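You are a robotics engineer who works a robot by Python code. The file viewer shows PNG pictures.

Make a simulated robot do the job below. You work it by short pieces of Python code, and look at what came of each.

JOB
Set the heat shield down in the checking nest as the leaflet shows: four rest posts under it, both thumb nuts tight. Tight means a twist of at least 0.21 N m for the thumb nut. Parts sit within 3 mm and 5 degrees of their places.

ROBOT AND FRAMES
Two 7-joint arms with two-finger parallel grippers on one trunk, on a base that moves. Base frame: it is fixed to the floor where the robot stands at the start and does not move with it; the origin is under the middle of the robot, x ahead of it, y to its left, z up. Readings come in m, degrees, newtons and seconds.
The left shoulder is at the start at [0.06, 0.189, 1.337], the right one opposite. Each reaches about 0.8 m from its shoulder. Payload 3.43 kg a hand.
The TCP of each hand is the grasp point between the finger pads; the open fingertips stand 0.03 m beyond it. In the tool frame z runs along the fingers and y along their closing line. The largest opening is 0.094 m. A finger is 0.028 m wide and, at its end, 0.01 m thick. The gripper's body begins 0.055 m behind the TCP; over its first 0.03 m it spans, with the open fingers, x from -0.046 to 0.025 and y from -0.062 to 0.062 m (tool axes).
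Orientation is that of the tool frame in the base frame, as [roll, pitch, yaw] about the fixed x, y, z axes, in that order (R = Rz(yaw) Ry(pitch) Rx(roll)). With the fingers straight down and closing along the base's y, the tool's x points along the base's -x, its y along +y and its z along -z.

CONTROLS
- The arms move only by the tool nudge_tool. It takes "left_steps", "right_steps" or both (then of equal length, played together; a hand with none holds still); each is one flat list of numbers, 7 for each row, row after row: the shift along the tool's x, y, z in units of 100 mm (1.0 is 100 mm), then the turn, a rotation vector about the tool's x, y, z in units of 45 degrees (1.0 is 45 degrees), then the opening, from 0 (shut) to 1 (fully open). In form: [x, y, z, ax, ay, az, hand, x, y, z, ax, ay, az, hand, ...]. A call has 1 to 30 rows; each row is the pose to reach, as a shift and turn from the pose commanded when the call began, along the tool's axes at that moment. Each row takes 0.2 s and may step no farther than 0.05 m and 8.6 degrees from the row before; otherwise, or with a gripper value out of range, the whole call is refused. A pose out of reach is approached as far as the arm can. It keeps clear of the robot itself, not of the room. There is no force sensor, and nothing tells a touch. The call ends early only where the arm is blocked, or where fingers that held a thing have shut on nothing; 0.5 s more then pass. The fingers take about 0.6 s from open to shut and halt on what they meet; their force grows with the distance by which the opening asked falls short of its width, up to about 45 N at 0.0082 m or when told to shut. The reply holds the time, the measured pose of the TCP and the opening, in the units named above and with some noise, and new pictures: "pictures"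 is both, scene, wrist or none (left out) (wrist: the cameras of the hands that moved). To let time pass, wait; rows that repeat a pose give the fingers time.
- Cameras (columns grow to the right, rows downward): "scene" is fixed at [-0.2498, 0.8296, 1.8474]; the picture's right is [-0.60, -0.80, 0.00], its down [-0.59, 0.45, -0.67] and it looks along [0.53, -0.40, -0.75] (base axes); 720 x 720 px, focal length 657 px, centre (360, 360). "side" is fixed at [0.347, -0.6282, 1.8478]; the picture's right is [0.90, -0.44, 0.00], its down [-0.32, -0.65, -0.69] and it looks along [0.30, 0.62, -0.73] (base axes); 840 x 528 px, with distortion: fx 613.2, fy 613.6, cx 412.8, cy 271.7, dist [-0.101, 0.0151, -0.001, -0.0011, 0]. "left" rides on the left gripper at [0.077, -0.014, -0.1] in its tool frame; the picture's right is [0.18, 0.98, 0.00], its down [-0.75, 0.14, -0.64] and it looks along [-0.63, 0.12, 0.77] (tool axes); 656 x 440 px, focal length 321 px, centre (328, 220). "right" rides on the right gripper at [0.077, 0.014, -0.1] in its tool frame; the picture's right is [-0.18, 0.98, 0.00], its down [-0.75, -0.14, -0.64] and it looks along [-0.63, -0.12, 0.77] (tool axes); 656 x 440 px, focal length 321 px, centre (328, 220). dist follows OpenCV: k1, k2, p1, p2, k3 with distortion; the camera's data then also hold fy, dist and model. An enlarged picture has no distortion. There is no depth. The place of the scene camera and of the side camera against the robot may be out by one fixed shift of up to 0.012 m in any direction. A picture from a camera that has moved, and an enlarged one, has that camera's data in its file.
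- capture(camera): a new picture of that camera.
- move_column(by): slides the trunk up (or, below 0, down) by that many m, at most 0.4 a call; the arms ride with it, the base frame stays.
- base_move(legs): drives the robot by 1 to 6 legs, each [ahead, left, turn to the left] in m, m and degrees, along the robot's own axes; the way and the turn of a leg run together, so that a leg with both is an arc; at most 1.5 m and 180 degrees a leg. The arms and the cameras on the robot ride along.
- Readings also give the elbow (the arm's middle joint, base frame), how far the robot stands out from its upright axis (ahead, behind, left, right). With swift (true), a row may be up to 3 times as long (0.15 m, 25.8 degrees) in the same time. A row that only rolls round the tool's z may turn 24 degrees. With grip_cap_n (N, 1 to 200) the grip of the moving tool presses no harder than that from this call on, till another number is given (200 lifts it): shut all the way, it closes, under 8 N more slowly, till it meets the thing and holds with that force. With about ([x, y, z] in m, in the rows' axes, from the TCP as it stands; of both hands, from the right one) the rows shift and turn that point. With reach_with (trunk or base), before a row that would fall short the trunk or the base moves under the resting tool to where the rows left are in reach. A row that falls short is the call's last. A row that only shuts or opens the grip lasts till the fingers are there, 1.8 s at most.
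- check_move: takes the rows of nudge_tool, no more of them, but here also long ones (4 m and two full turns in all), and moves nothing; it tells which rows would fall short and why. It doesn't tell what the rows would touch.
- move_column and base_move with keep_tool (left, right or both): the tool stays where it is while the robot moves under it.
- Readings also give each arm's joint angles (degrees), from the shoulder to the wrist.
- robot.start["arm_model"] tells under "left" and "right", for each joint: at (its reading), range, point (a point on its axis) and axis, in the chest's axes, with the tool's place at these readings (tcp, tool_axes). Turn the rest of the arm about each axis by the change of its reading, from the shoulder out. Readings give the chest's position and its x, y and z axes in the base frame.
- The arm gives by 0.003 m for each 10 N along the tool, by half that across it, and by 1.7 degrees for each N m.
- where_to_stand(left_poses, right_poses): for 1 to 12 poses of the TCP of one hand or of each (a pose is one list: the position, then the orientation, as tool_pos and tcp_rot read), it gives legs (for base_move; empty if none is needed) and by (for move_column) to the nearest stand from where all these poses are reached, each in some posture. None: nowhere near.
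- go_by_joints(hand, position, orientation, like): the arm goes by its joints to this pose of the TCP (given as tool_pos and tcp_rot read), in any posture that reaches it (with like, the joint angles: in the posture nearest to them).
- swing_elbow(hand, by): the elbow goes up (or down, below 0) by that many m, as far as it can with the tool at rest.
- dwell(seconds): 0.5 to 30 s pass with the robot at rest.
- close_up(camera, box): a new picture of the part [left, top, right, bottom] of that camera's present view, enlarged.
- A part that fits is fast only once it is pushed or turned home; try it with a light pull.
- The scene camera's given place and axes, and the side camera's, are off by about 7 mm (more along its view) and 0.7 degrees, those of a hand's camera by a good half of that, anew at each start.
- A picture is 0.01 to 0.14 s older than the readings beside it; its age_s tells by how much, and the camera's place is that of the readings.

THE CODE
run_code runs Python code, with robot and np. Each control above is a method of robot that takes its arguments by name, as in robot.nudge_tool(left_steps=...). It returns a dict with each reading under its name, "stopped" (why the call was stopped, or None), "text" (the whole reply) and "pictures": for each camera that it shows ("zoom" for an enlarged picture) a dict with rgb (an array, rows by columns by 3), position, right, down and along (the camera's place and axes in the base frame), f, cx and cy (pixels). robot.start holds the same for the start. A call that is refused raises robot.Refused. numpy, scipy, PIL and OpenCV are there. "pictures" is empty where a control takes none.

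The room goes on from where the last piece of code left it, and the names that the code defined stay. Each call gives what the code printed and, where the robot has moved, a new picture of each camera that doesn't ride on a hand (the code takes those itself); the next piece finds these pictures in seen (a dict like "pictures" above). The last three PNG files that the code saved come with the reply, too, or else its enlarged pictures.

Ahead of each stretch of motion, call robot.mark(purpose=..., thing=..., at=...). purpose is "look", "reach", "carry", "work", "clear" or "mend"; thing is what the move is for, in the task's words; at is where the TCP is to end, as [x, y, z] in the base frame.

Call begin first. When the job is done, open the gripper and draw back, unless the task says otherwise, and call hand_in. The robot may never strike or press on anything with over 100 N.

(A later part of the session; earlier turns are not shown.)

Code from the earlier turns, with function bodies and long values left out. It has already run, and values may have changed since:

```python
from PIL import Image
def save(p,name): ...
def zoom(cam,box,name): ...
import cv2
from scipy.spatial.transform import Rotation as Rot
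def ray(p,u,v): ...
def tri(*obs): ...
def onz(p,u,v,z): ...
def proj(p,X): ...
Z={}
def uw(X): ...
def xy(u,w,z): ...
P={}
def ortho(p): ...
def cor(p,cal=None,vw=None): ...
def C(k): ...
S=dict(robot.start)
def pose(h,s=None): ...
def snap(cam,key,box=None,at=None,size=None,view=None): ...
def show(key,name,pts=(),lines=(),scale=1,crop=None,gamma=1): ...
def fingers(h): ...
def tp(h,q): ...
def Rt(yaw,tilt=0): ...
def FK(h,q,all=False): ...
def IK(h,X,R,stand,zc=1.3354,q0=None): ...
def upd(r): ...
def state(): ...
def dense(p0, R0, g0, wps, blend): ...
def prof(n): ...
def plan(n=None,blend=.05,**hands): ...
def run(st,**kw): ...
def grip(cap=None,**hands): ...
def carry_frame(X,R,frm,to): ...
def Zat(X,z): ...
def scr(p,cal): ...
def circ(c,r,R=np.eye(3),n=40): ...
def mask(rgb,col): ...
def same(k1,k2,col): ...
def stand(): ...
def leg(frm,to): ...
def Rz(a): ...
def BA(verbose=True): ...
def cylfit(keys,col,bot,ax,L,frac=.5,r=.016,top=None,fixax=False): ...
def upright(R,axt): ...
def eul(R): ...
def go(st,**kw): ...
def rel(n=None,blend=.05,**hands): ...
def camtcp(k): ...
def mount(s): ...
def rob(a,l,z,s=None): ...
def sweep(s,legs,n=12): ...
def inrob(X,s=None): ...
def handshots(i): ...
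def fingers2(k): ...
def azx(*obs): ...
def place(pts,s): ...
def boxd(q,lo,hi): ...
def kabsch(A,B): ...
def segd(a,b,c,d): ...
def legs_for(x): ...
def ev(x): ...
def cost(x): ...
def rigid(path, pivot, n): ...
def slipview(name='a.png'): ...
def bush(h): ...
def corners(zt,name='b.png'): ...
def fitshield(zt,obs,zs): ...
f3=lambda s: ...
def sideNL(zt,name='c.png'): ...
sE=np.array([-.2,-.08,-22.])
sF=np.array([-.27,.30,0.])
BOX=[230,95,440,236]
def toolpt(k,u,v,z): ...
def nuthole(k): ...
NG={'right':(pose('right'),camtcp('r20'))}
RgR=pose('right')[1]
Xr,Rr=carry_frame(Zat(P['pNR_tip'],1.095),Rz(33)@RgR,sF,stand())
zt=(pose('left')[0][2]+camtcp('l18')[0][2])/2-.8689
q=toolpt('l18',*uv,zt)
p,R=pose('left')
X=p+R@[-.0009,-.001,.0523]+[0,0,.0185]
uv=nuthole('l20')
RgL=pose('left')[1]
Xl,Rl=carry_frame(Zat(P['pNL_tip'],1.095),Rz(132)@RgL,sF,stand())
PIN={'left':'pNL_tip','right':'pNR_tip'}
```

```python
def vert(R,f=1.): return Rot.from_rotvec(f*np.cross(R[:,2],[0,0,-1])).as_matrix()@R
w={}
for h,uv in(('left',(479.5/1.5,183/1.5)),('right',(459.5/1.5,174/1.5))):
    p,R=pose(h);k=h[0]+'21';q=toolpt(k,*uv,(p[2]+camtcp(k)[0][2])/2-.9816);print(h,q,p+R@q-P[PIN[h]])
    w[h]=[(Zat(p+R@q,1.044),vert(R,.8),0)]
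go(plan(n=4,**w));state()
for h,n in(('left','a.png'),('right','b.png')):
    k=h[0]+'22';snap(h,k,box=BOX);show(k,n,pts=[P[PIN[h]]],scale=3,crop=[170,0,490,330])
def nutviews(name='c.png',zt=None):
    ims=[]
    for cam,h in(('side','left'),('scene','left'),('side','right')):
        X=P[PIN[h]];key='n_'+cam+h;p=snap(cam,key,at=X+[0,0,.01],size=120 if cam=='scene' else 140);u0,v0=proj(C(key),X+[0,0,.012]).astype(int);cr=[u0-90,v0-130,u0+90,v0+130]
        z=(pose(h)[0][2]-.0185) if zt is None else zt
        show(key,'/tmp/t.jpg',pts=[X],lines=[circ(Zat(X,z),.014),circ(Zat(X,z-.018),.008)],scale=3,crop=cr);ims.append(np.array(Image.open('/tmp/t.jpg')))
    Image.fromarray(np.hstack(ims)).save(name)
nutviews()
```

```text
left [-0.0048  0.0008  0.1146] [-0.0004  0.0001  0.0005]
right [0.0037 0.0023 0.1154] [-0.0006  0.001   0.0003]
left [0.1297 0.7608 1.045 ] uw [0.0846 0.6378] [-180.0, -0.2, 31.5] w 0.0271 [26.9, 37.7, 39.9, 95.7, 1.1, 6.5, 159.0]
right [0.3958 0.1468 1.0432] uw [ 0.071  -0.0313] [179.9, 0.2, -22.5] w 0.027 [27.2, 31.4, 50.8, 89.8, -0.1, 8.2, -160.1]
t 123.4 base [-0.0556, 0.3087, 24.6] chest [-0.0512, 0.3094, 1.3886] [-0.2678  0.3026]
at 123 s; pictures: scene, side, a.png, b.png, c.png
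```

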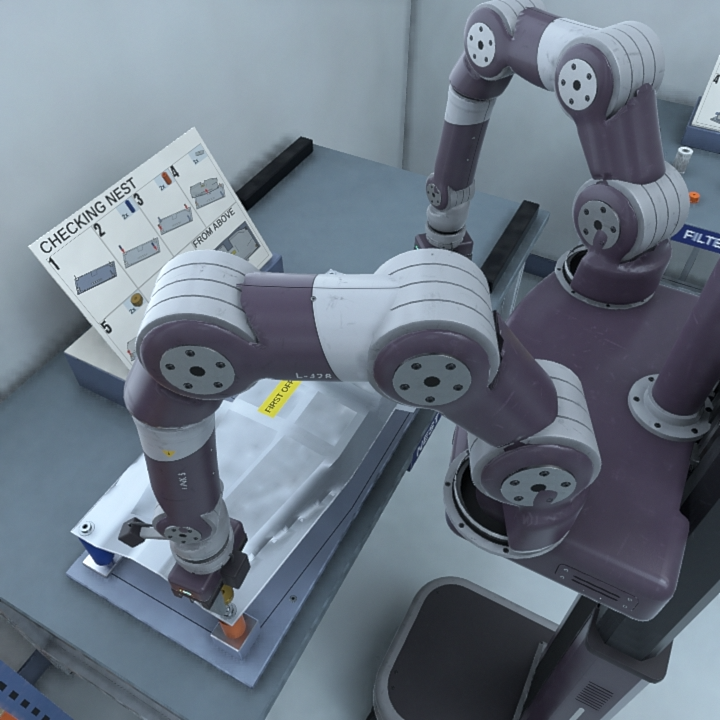

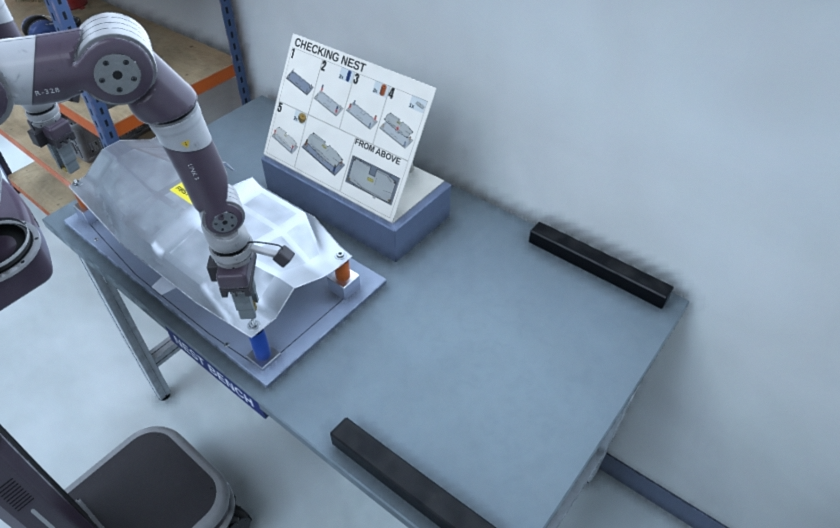

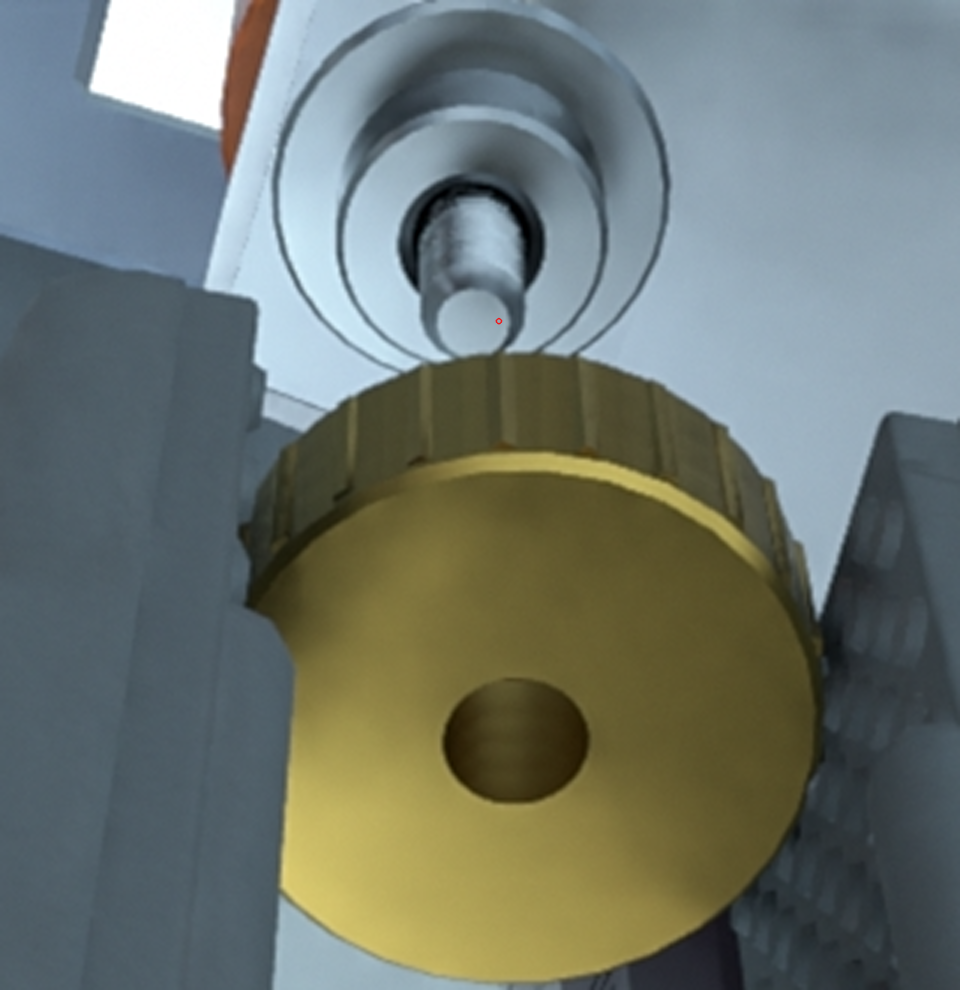

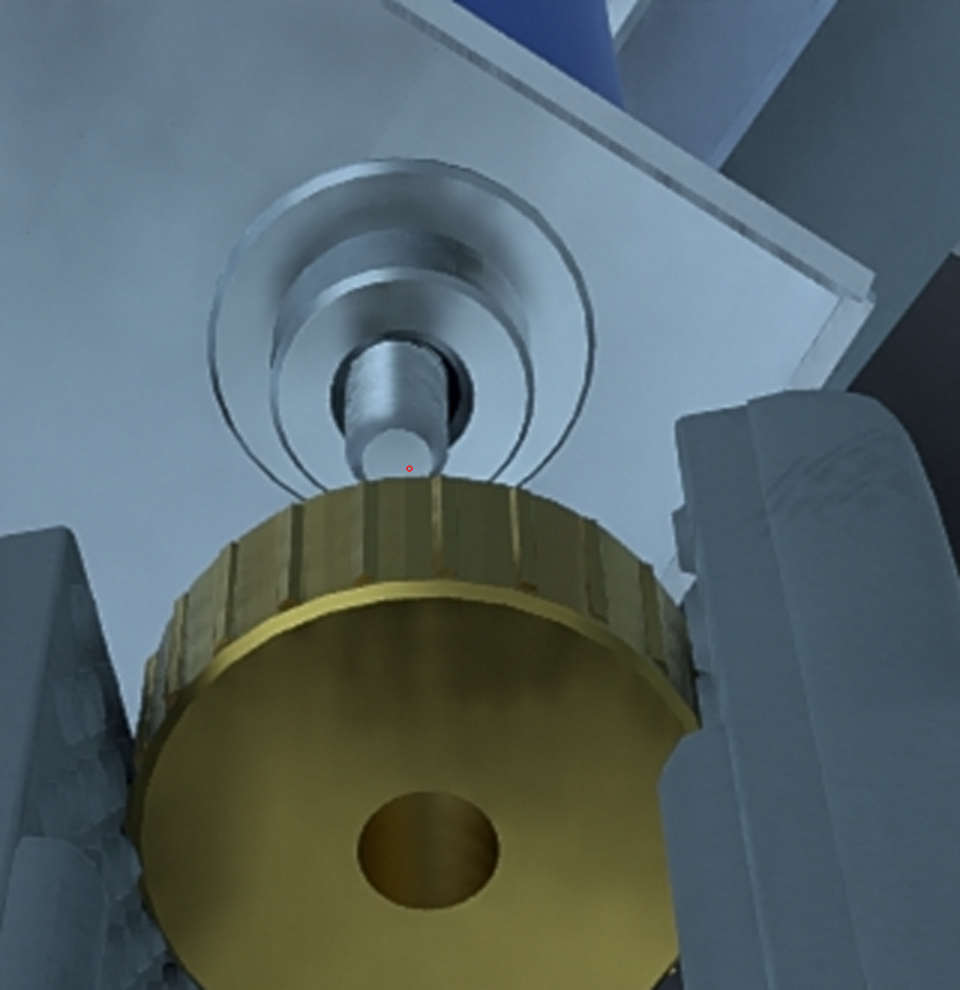

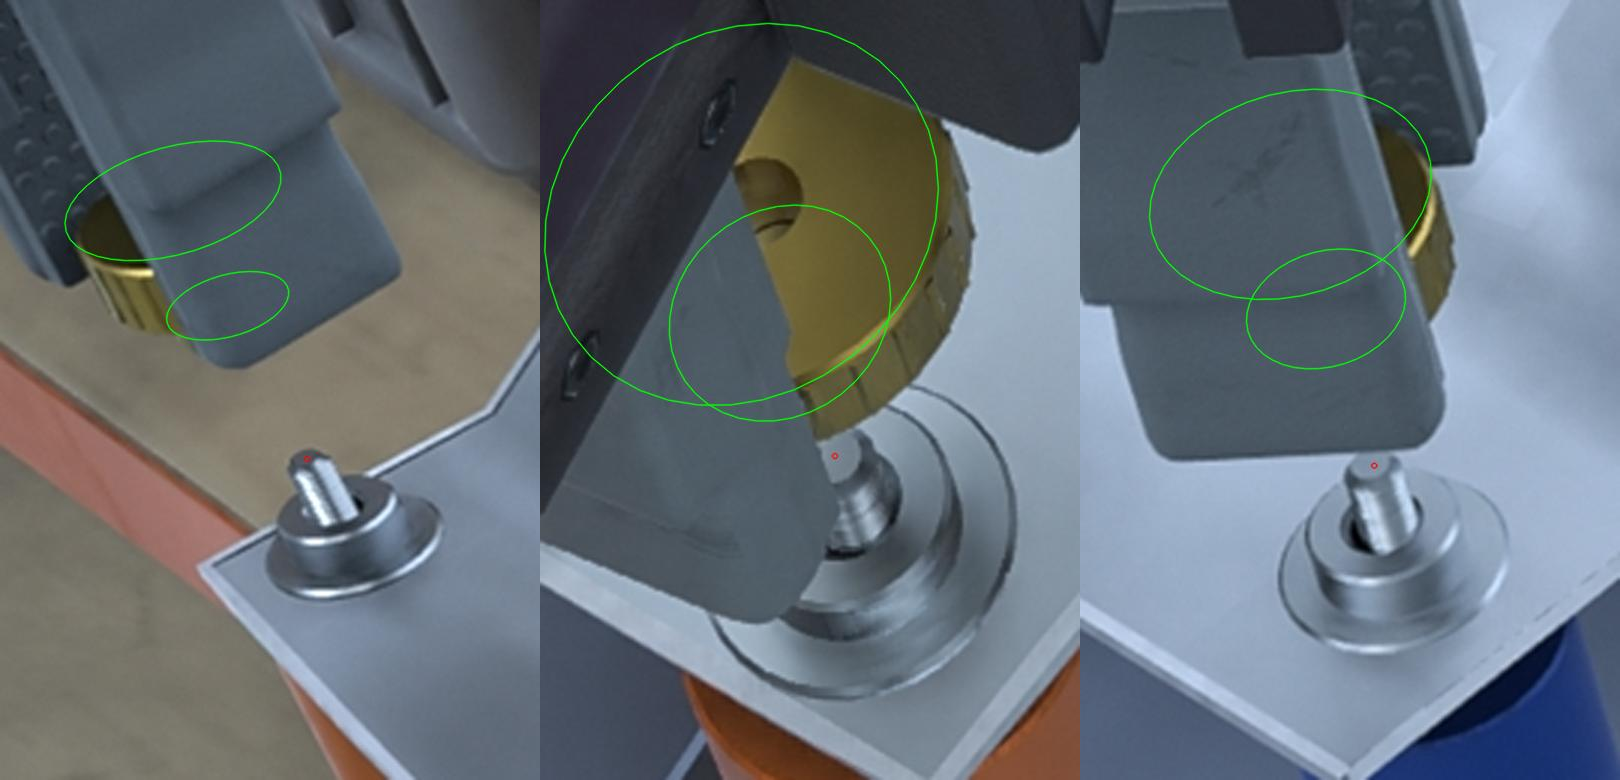

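```python
w={}
for h,uv in(('left',(327.8,107.7)),('right',(302.5,153.7))):
    p,R=pose(h);k=h[0]+'22';zt=(p[2]+camtcp(k)[0][2])/2-.9816;q=toolpt(k,*uv,zt);n0=toolpt(k,*nuthole(h[0]+'20'),.0185)+[0,0,.018];d=R@(q-n0);print(h,q,n0,d)
    w[h]=[(d*[1,1,.5],0),(d-[0,0,.003],0)]
X=P['pNL_tip'];u0,v0=proj(C('n_sceneleft'),X+[0,0,.012]).astype(int);print('scene check',onz(C('n_sceneleft'),u0-90+(759-540)/3,v0-130+200/3,1.0255)-X)
Z0={h:(pose(h)[0][2]+camtcp(h[0]+'22')[0][2])/2+w[h][1][0][2] for h in w};print(Z0)
rel(n=5,blend=.005,**w);state()
def nutshots(name='a.png'):
    ims=[]
    for h in('left','right'):
        k=h[0]+'n';snap(h,k,box=BOX);ims.append(Z[k]['rgb'])
        try: print(h,'hole',nuthole(k).round(1),'ref',nuthole(h[0]+'20').round(1),'tcp-pin',(pose(h)[0]-P[PIN[h]]),camtcp(k)[0]-P[PIN[h]])
        except Exception as e: print(e)
    Image.fromarray(np.hstack(ims)).save(name)
nutshots();nutviews('b.png')
```

```text
left [-0.0007 -0.0015  0.0629] [-0.0003 -0.0001  0.0365] [-0.0011  0.001  -0.0264]
right [-0.0012 -0.0015  0.0618] [0.0004 0.     0.0365] [-0.001   0.0021 -0.0253]
scene check [ 0.0005 -0.0015  0.0438]
{'left': np.float64(1.0150985918830442), 'right': np.float64(1.0151029885806184)}
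left [0.1278 0.7604 1.0157] uw [0.0827 0.6382] [-180.0, -0.3, 31.5] w 0.0272 [27.2, 43.1, 40.6, 91.6, 1.6, 4.3, 158.3]
right [0.3969 0.149  1.0156] uw [ 0.0729 -0.0297] [179.8, 0.2, -22.5] w 0.0267 [26.8, 36.7, 51.5, 86.0, -0.6, 6.0, -159.2]
t 124.9 base [-0.0556, 0.3087, 24.6] chest [-0.0522, 0.3068, 1.3887] [-0.2697  0.3007]
left hole [342. 246.] ref [341.9 247.1] tcp-pin [-0.0004 -0.0006  0.034 ] [0.0009 0.0011 0.0327]
right hole [312.8 282. ] ref [312.8 283.5] tcp-pin [0.0006 0.0009 0.0341] [ 0.0005 -0.0014  0.0347]
at 125 s; pictures: scene, side, a.png, b.png
```

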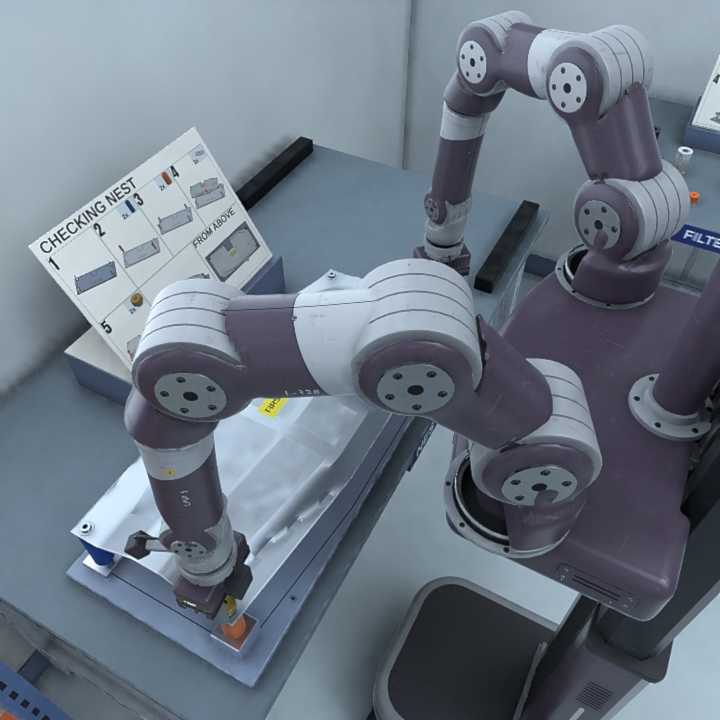

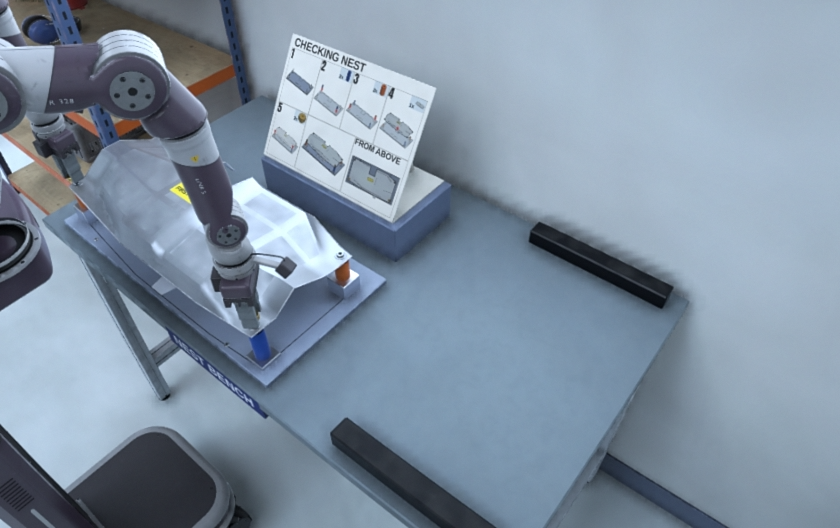

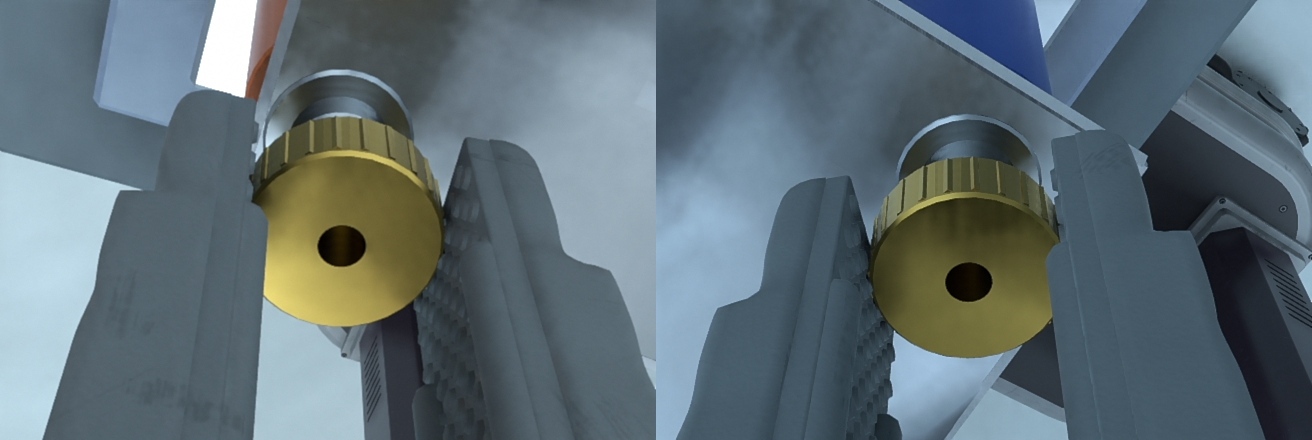

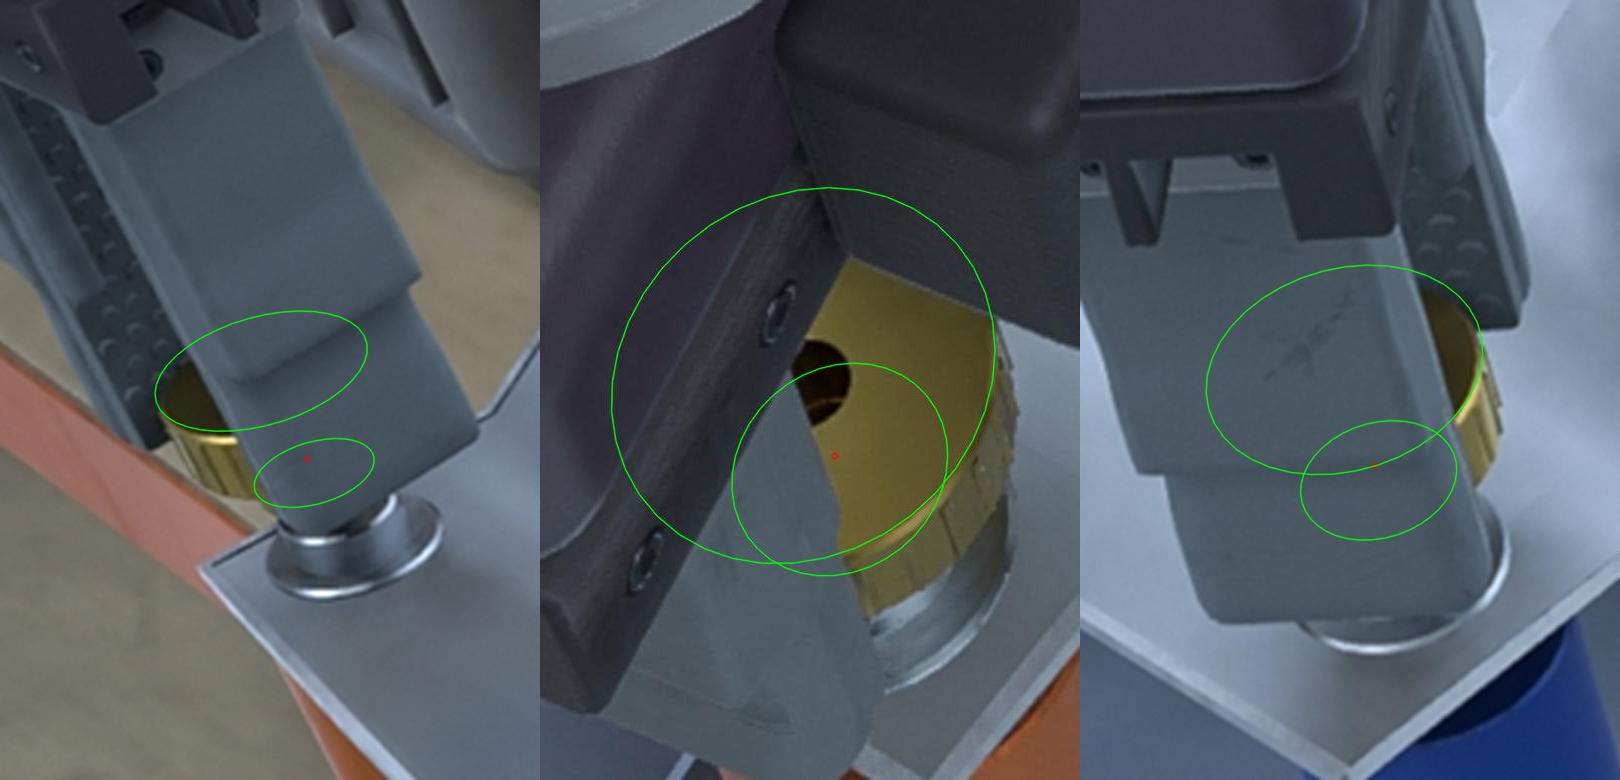

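```python
robot.mark(purpose='work',thing='thumb nut',at=Zat(P['pNL_tip'],1.009).tolist())
run({h+'_steps':[0,0,.025,0,0,0,0, 0,0,.045,0,0,0,0] for h in('left','right')});state();nutshots();nutviews('b.png')
```

```text
left [0.1278 0.763  1.0144] uw [0.0838 0.6405] [179.9, -0.3, 31.5] w 0.0272 [27.1, 43.5, 40.6, 91.2, 2.5, 4.5, 157.4]
right [0.3971 0.1489 1.0134] uw [ 0.073  -0.0299] [179.9, 0.2, -22.5] w 0.0274 [26.8, 37.3, 51.4, 85.5, -0.2, 5.9, -159.5]
t 125.8 base [-0.0556, 0.3087, 24.6] chest [-0.0526, 0.3082, 1.3894] [-0.2695  0.3021]
left hole [342.5 248.9] ref [341.9 247.1] tcp-pin [-0.0004  0.002   0.0327] [0.0008 0.0003 0.0312]
right hole [312.8 288.5] ref [312.8 283.5] tcp-pin [0.0008 0.0008 0.0319] [ 0.0012 -0.0004  0.0323]
at 126 s; pictures: scene, side, a.png, b.png
```

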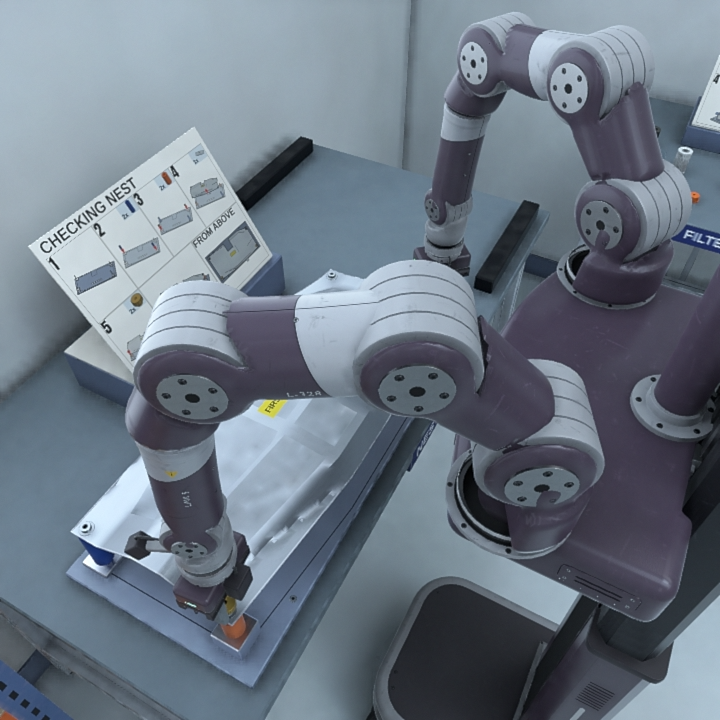

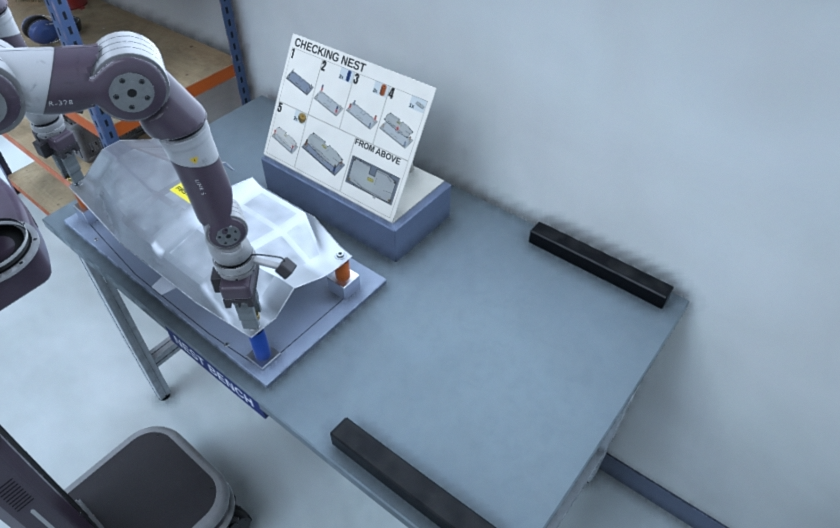

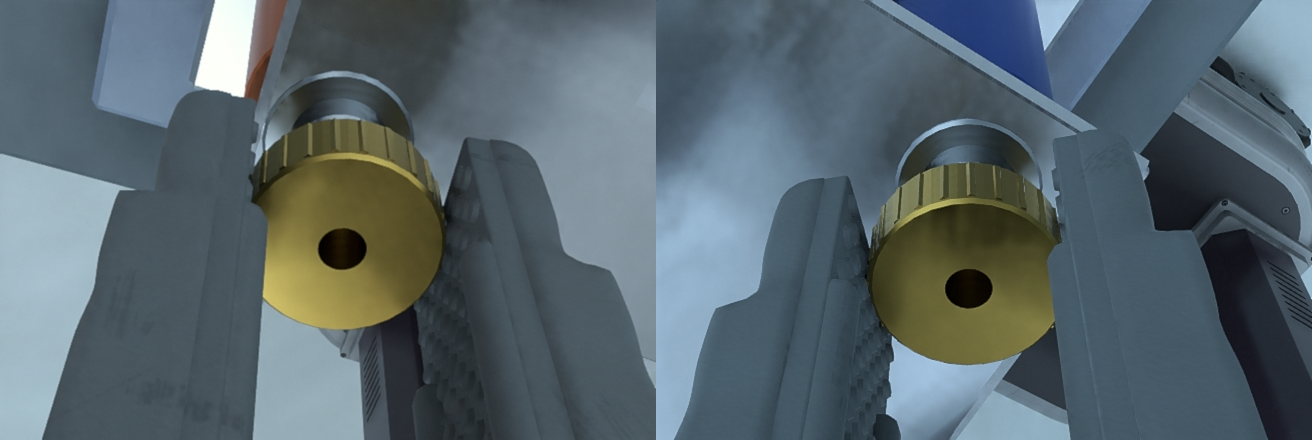

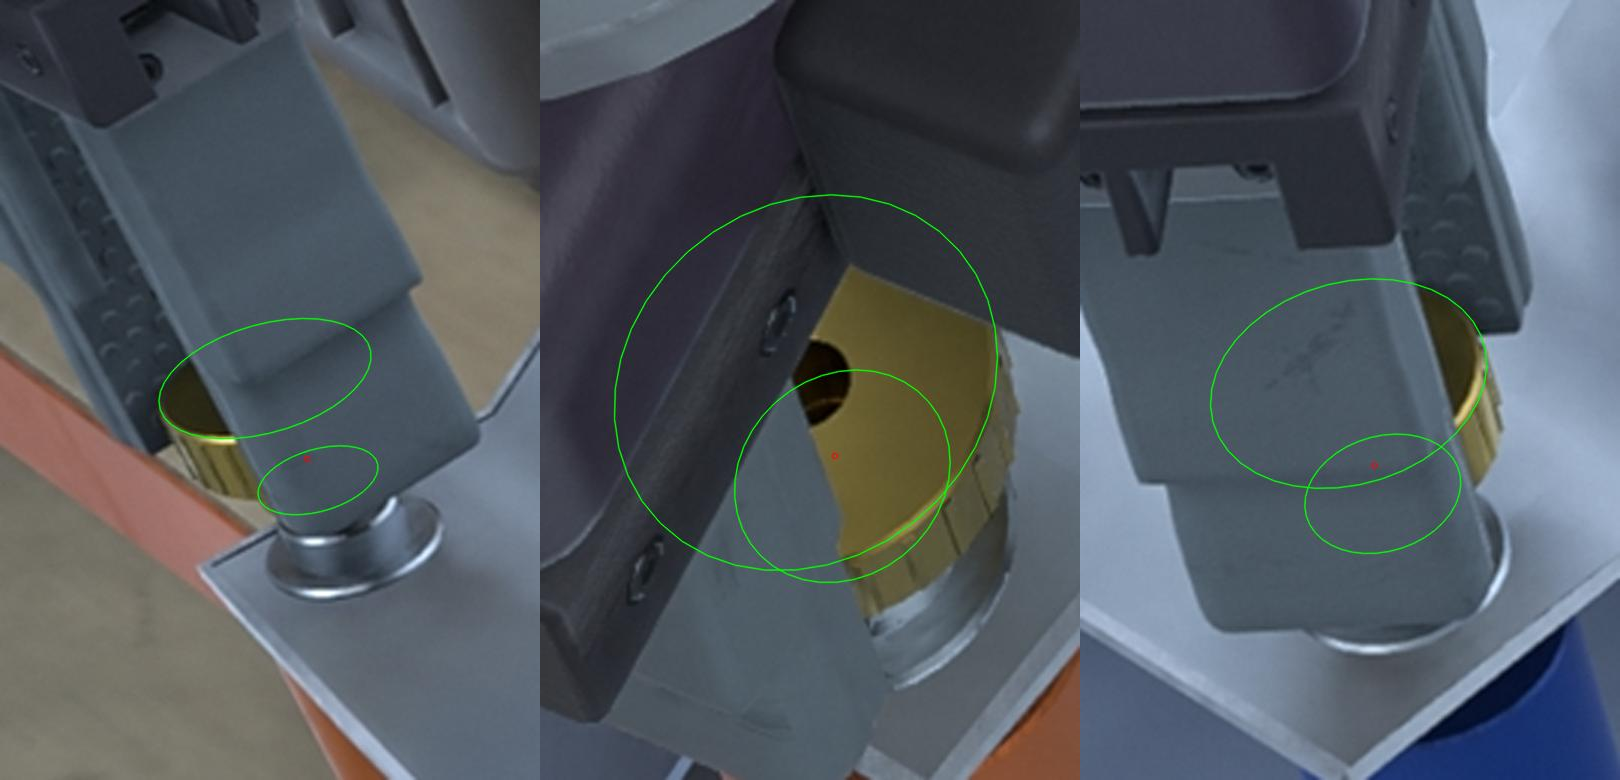

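```python
def rollrows(deg,g,step=23.5):
    n=int(np.ceil(abs(deg)/step+1));v=np.ones(n);v[0]=v[-1]=.5;a=np.cumsum(v)/v.sum()*deg
    return [[0,0,0,0,0,float(x/45),g] for x in a]
def both(rows,hands=('left','right')): return {h+'_steps':[float(a) for r in rows for a in r] for h in hands}
Z['n0']={k:Z[k] for k in('n_sideleft','n_sceneleft','n_sideright')}
r=go(both(rollrows(320,0)));state();nutshots();nutviews('b.png',zt=.997)
```

```text
left [0.1285 0.7615 1.0124] uw [0.0838 0.6389] [179.6, -0.7, 71.8] w 0.0267 [27.2, 50.9, 28.7, 99.6, -92.8, -0.2, -67.1]
right [0.397  0.1495 1.012 ] uw [ 0.0732 -0.0293] [-179.9, 0.0, 17.5] w 0.0272 [26.9, 47.9, 33.7, 98.1, 18.6, 0.3, 141.5]
t 129.4 base [-0.0556, 0.3087, 24.6] chest [-0.0506, 0.3075, 1.3913] [-0.268   0.3007]
left hole [343.3 254.5] ref [341.9 247.1] tcp-pin [0.0003 0.0005 0.0307] [-0.0001  0.0014  0.0302]
right hole [312.4 291.1] ref [312.8 283.5] tcp-pin [0.0007 0.0014 0.0305] [0.002  0.0008 0.0302]
at 129 s; pictures: scene, side, a.png, b.png
```

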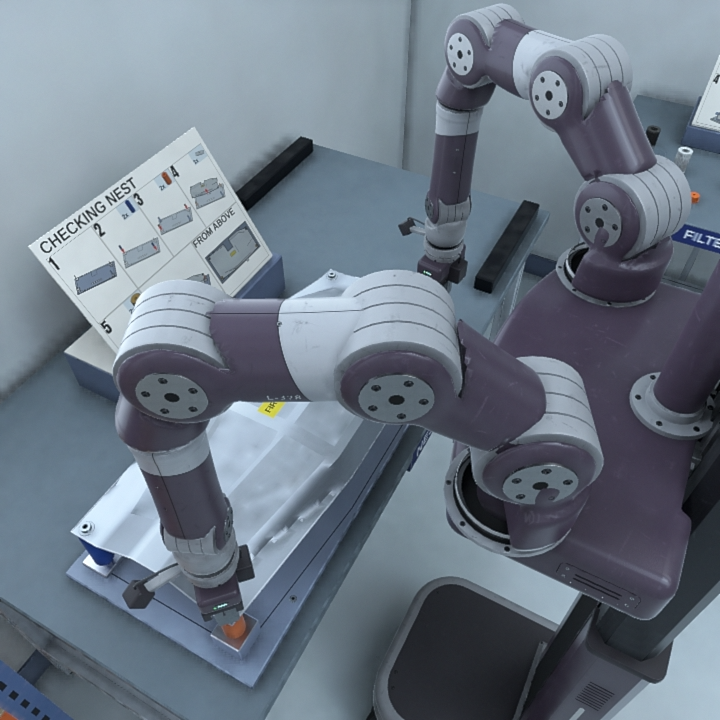

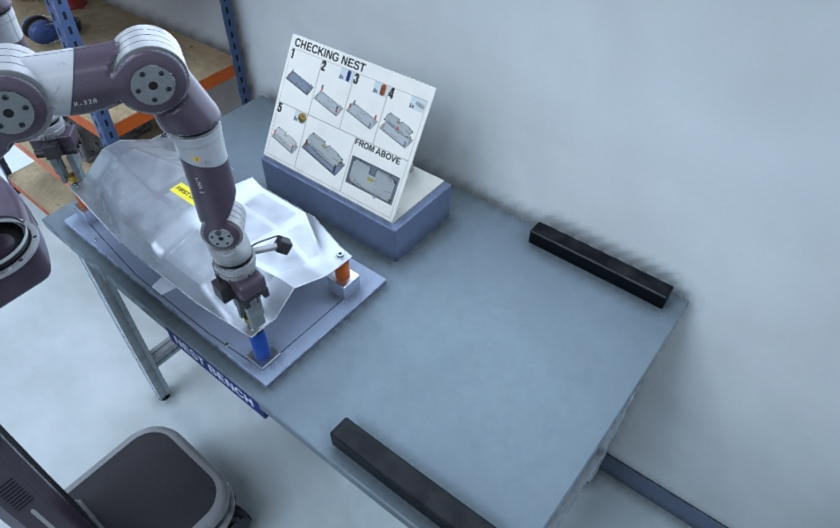

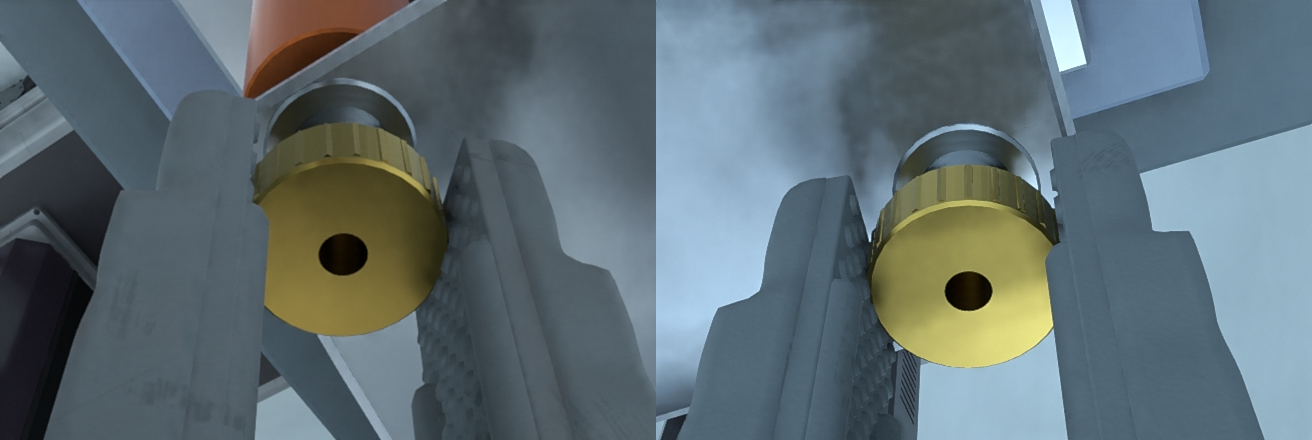

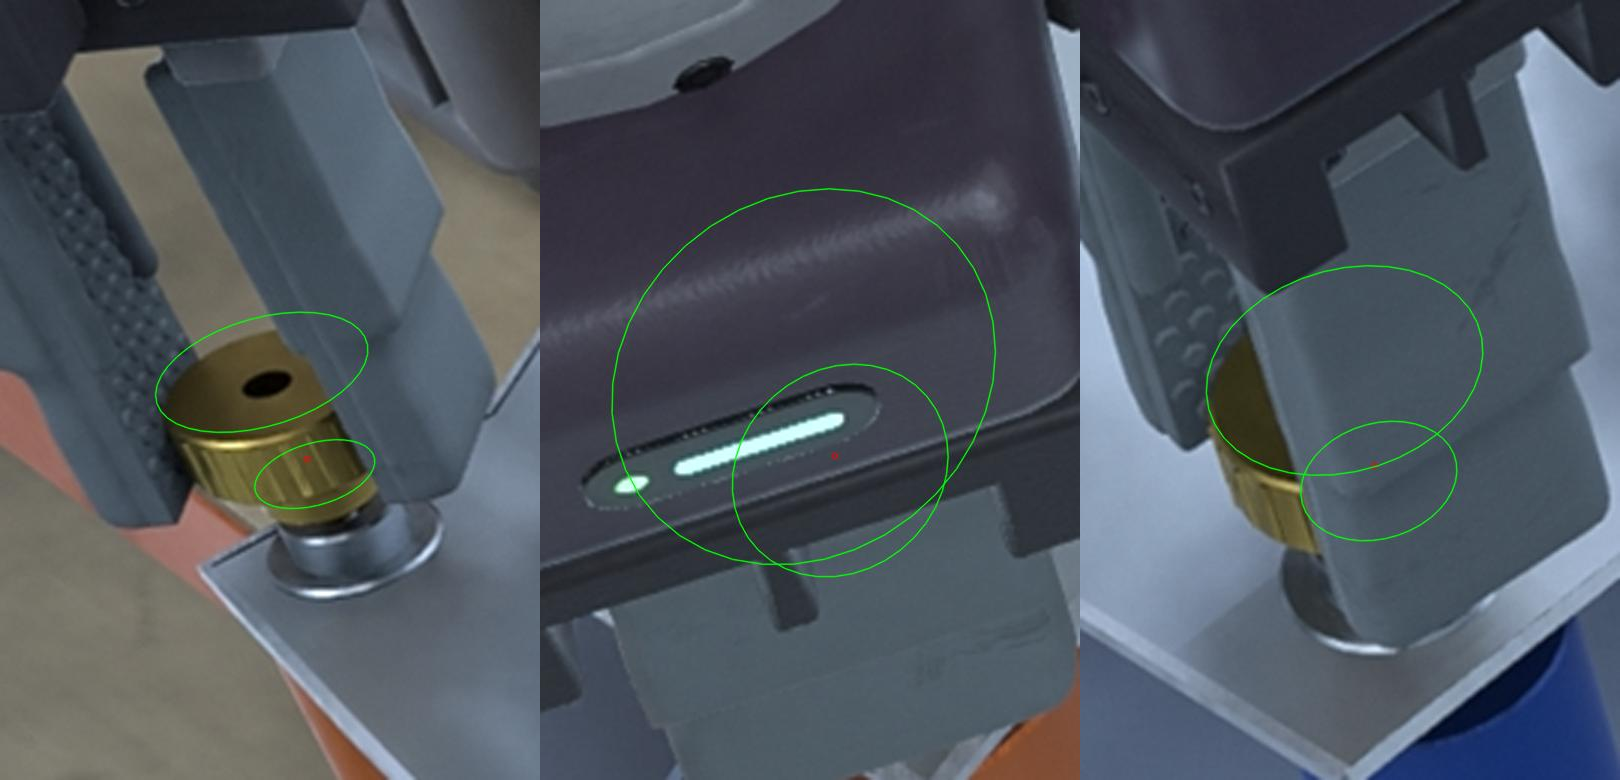

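```python
def maxroll(sign,g,cands,hands=('left','right')):
    for a in cands:
        t=robot.check_move(**both(rollrows(sign*a,g),hands))['text']
        if 'every row is in reach' in t: return a
        print(a,t[:150])
a=maxroll(1,0,[160,150,120,90]);print(a)
if a: go(both(rollrows(a,0)));state();nutshots();nutviews('b.png',zt=.995)
```

```text
160
left [0.1287 0.7614 1.0119] uw [0.084  0.6387] [-179.9, -0.1, -88.4] w 0.0267 [27.1, 53.6, 24.0, 102.0, -165.0, -0.4, -154.9]
right [0.3953 0.1473 1.0122] uw [ 0.0707 -0.0306] [180.0, -0.3, -142.2] w 0.0272 [26.8, 48.0, 33.8, 98.1, 146.3, -0.3, 173.7]
t 131.5 base [-0.0556, 0.3087, 24.6] chest [-0.0507, 0.3074, 1.3913] [-0.2681  0.3006]
left hole [342.6 254.9] ref [341.9 247.1] tcp-pin [0.0005 0.0004 0.0302] [ 0.0002 -0.0001  0.0294]
right hole [312.6 291.1] ref [312.8 283.5] tcp-pin [-0.001  -0.0008  0.0307] [-0.0013 -0.0003  0.03  ]
at 131 s; pictures: scene, side, a.png, b.png
```

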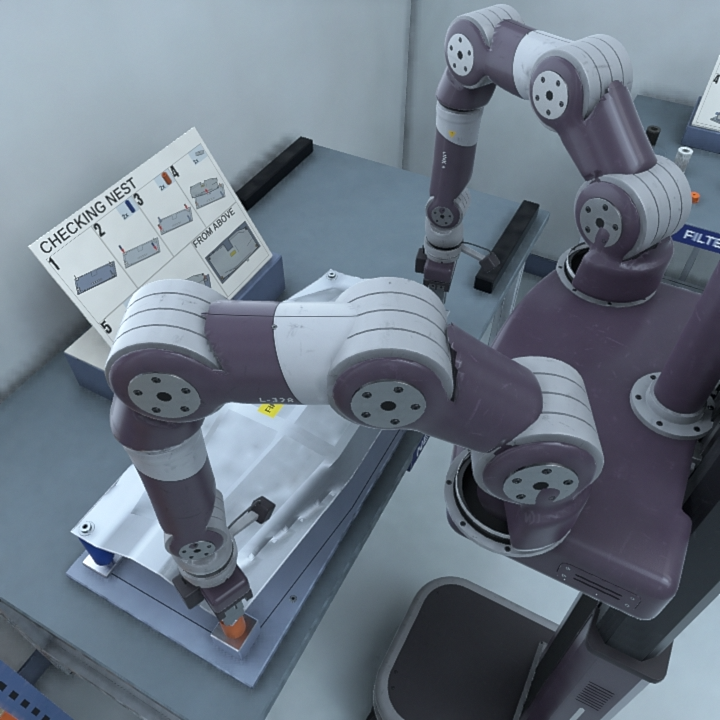

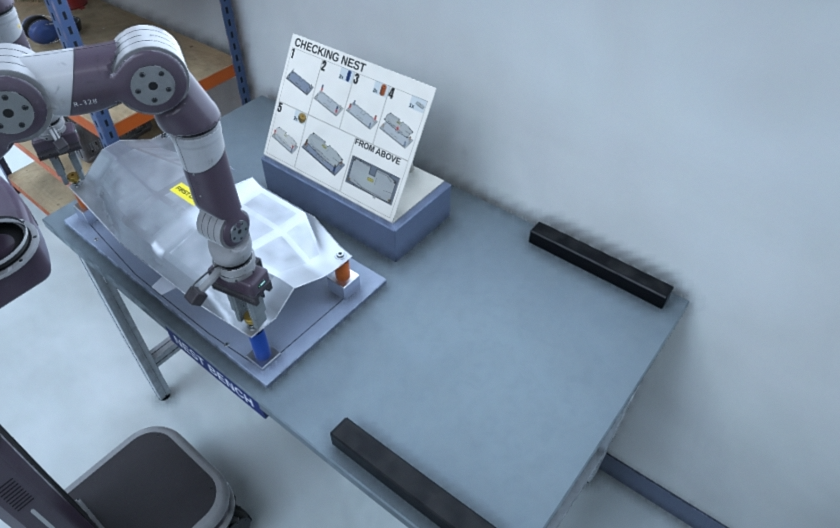

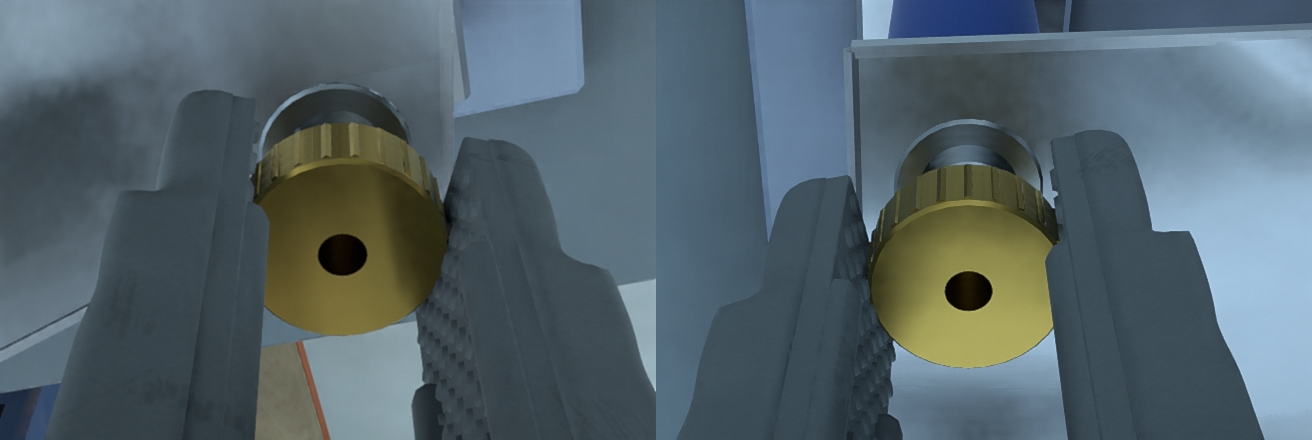

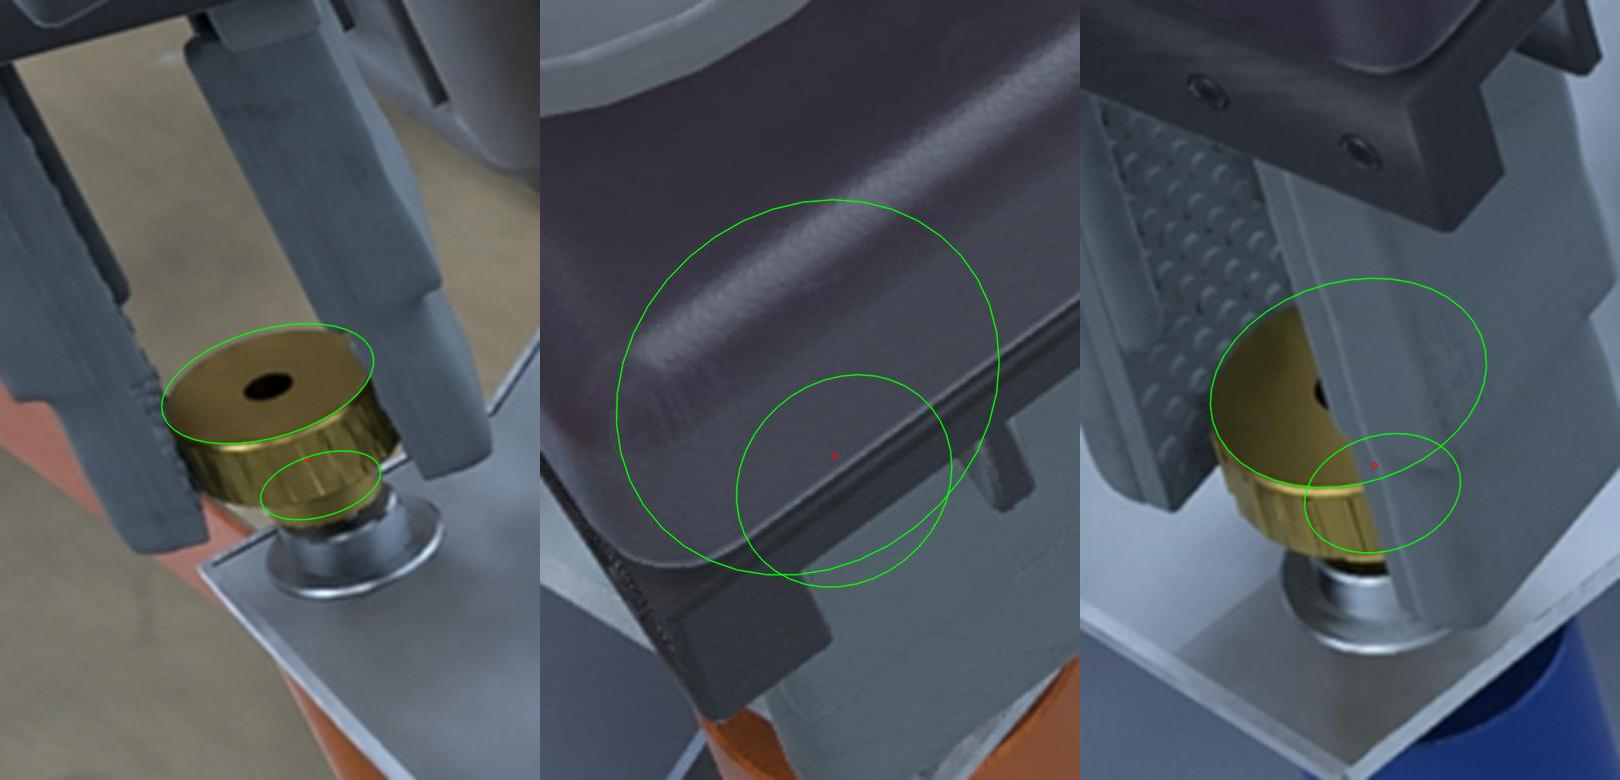

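```python
grip(left=.41,right=.41)
a=maxroll(-1,.41,[630,600,560,480,320]);print(a)
go(both(rollrows(-a,.41)));state();nutshots();nutviews('b.png',zt=.9945)
def nutoff(zt): 
    return {h:toolpt(h[0]+'n',*nuthole(h[0]+'n'),(pose(h)[0][2]+camtcp(h[0]+'n')[0][2])/2-zt) for h in('left','right')}
print(nutoff(.9945))
```

```text
Traceback (most recent call last):
  File "code64", line 2, in <module>
    a=maxroll(-1,.41,[630,600,560,480,320]);print(a)
  File "code63", line 3, in maxroll
    t=robot.check_move(**both(rollrows(sign*a,g),hands))['text']
      ~~~~~~~~~~~~~~~~^^^^^^^^^^^^^^^^^^^^^^^^^^^^^^^^^^
Refused: -9.074074074074074 is not a number from -8.88889 to 8.88889
at 133 s; pictures: scene, side
```

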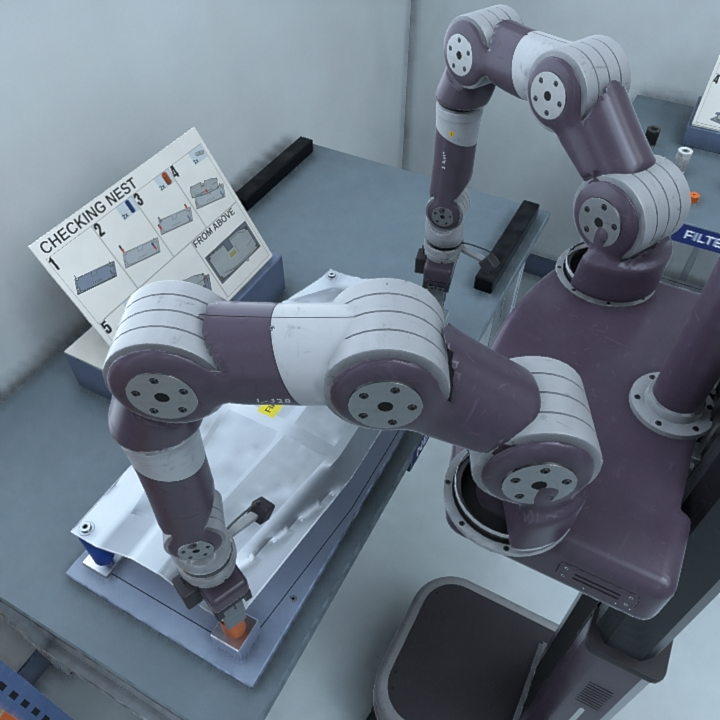

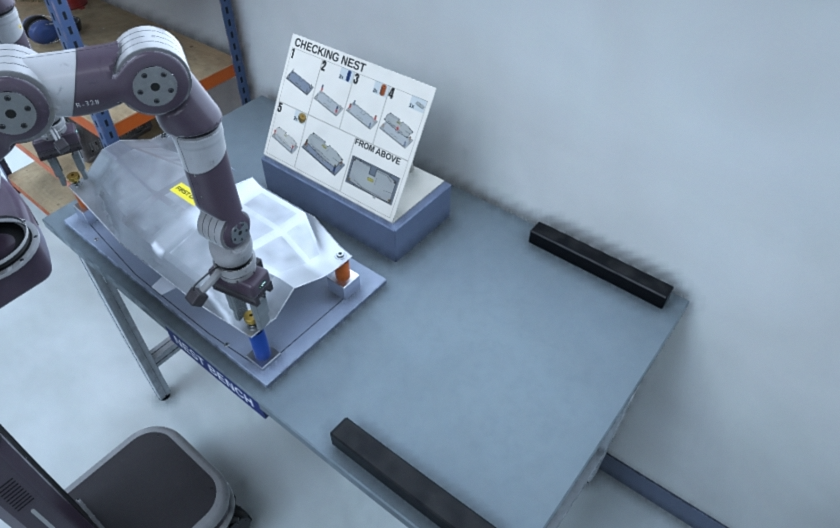

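```python
def nutoff(zt): 
    return {h:toolpt(h[0]+'n',*nuthole(h[0]+'n'),(pose(h)[0][2]+camtcp(h[0]+'n')[0][2])/2-zt) for h in('left','right')}
nutshots();q=nutoff(.9945);print(q)
def spin(deg,g,shift=None,hands=('left','right'),step=23.5,**kw):
    # first row (8 deg) carries any small shift (tool axes), the others only roll
    s=np.sign(deg);n=int(np.ceil((abs(deg)-8)/step+.5));v=np.ones(n);v[-1]=.5;a=np.r_[8,8+np.cumsum(v)/v.sum()*(abs(deg)-8)]*s
    return go({h+'_steps':[float(b) for x in a for b in list(np.array(shift[h] if shift else [0,0,0])*10)+[0,0,x/45,g]] for h in hands},**kw)
spin(-315,.41,{h:q[h]*[.8,.8,0] for h in q});nutshots();print(nutoff(.9945));state()
spin(-315,.41);state();nutshots();print(nutoff(.9945));nutviews('b.png',zt=.9945)
```

```text
left hole [348.1 260.5] ref [341.9 247.1] tcp-pin [0.0007 0.0006 0.0278] [-0.0003  0.0002  0.0284]
right hole [314.  290.6] ref [312.8 283.5] tcp-pin [0.0008 0.0002 0.0293] [0.0002 0.0003 0.0288]
{'left': array([-0.0002,  0.0007,  0.0153]), 'right': array([0.0009, 0.0003, 0.0161])}
left hole [344.  264.2] ref [341.9 247.1] tcp-pin [-0.0004 -0.0005  0.029 ] [-0.0016 -0.0003  0.0287]
right hole [309.6 294.9] ref [312.8 283.5] tcp-pin [0.0003 0.0005 0.0292] [-0.0008  0.0015  0.0283]
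{'left': array([-0.0014,  0.0004,  0.016 ]), 'right': array([ 0.0005, -0.0004,  0.0157])}
left [0.1278 0.7605 1.0107] uw [0.0828 0.6383] [179.8, -0.1, -133.3] w 0.0386 [26.9, 51.2, 28.7, 99.0, -5.9, 1.0, 1.1]
right [0.3966 0.1486 1.0107] uw [ 0.0725 -0.03  ] [-179.9, -0.1, 172.5] w 0.0392 [26.9, 48.9, 32.6, 98.8, -6.8, -0.4, 11.9]
t 136.6 base [-0.0556, 0.3087, 24.6] chest [-0.0502, 0.3092, 1.391] [-0.2669  0.302 ]
left [0.1268 0.7617 1.0092] uw [0.0824 0.6398] [-179.8, 0.1, -178.1] w 0.0386 [27.3, 56.2, 19.5, 104.6, 149.0, 0.5, 161.2]
right [0.3968 0.1487 1.0104] uw [ 0.0727 -0.03  ] [-180.0, 0.0, 127.8] w 0.0392 [26.9, 47.6, 35.0, 97.2, -162.4, -0.2, -147.8]
t 140.0 base [-0.0556, 0.3087, 24.6] chest [-0.0502, 0.3094, 1.391] [-0.2668  0.3022]
left hole [341.1 262.5] ref [341.9 247.1] tcp-pin [-0.0014  0.0007  0.0275] [-0.0004  0.0004  0.028 ]
right hole [309.6 296.8] ref [312.8 283.5] tcp-pin [0.0005 0.0006 0.0289] [0.0001 0.0011 0.028 ]
{'left': array([-0.0005, -0.0002,  0.0149]), 'right': array([ 0.0004, -0.0005,  0.0154])}
at 140 s; pictures: scene, side, a.png, b.png
```

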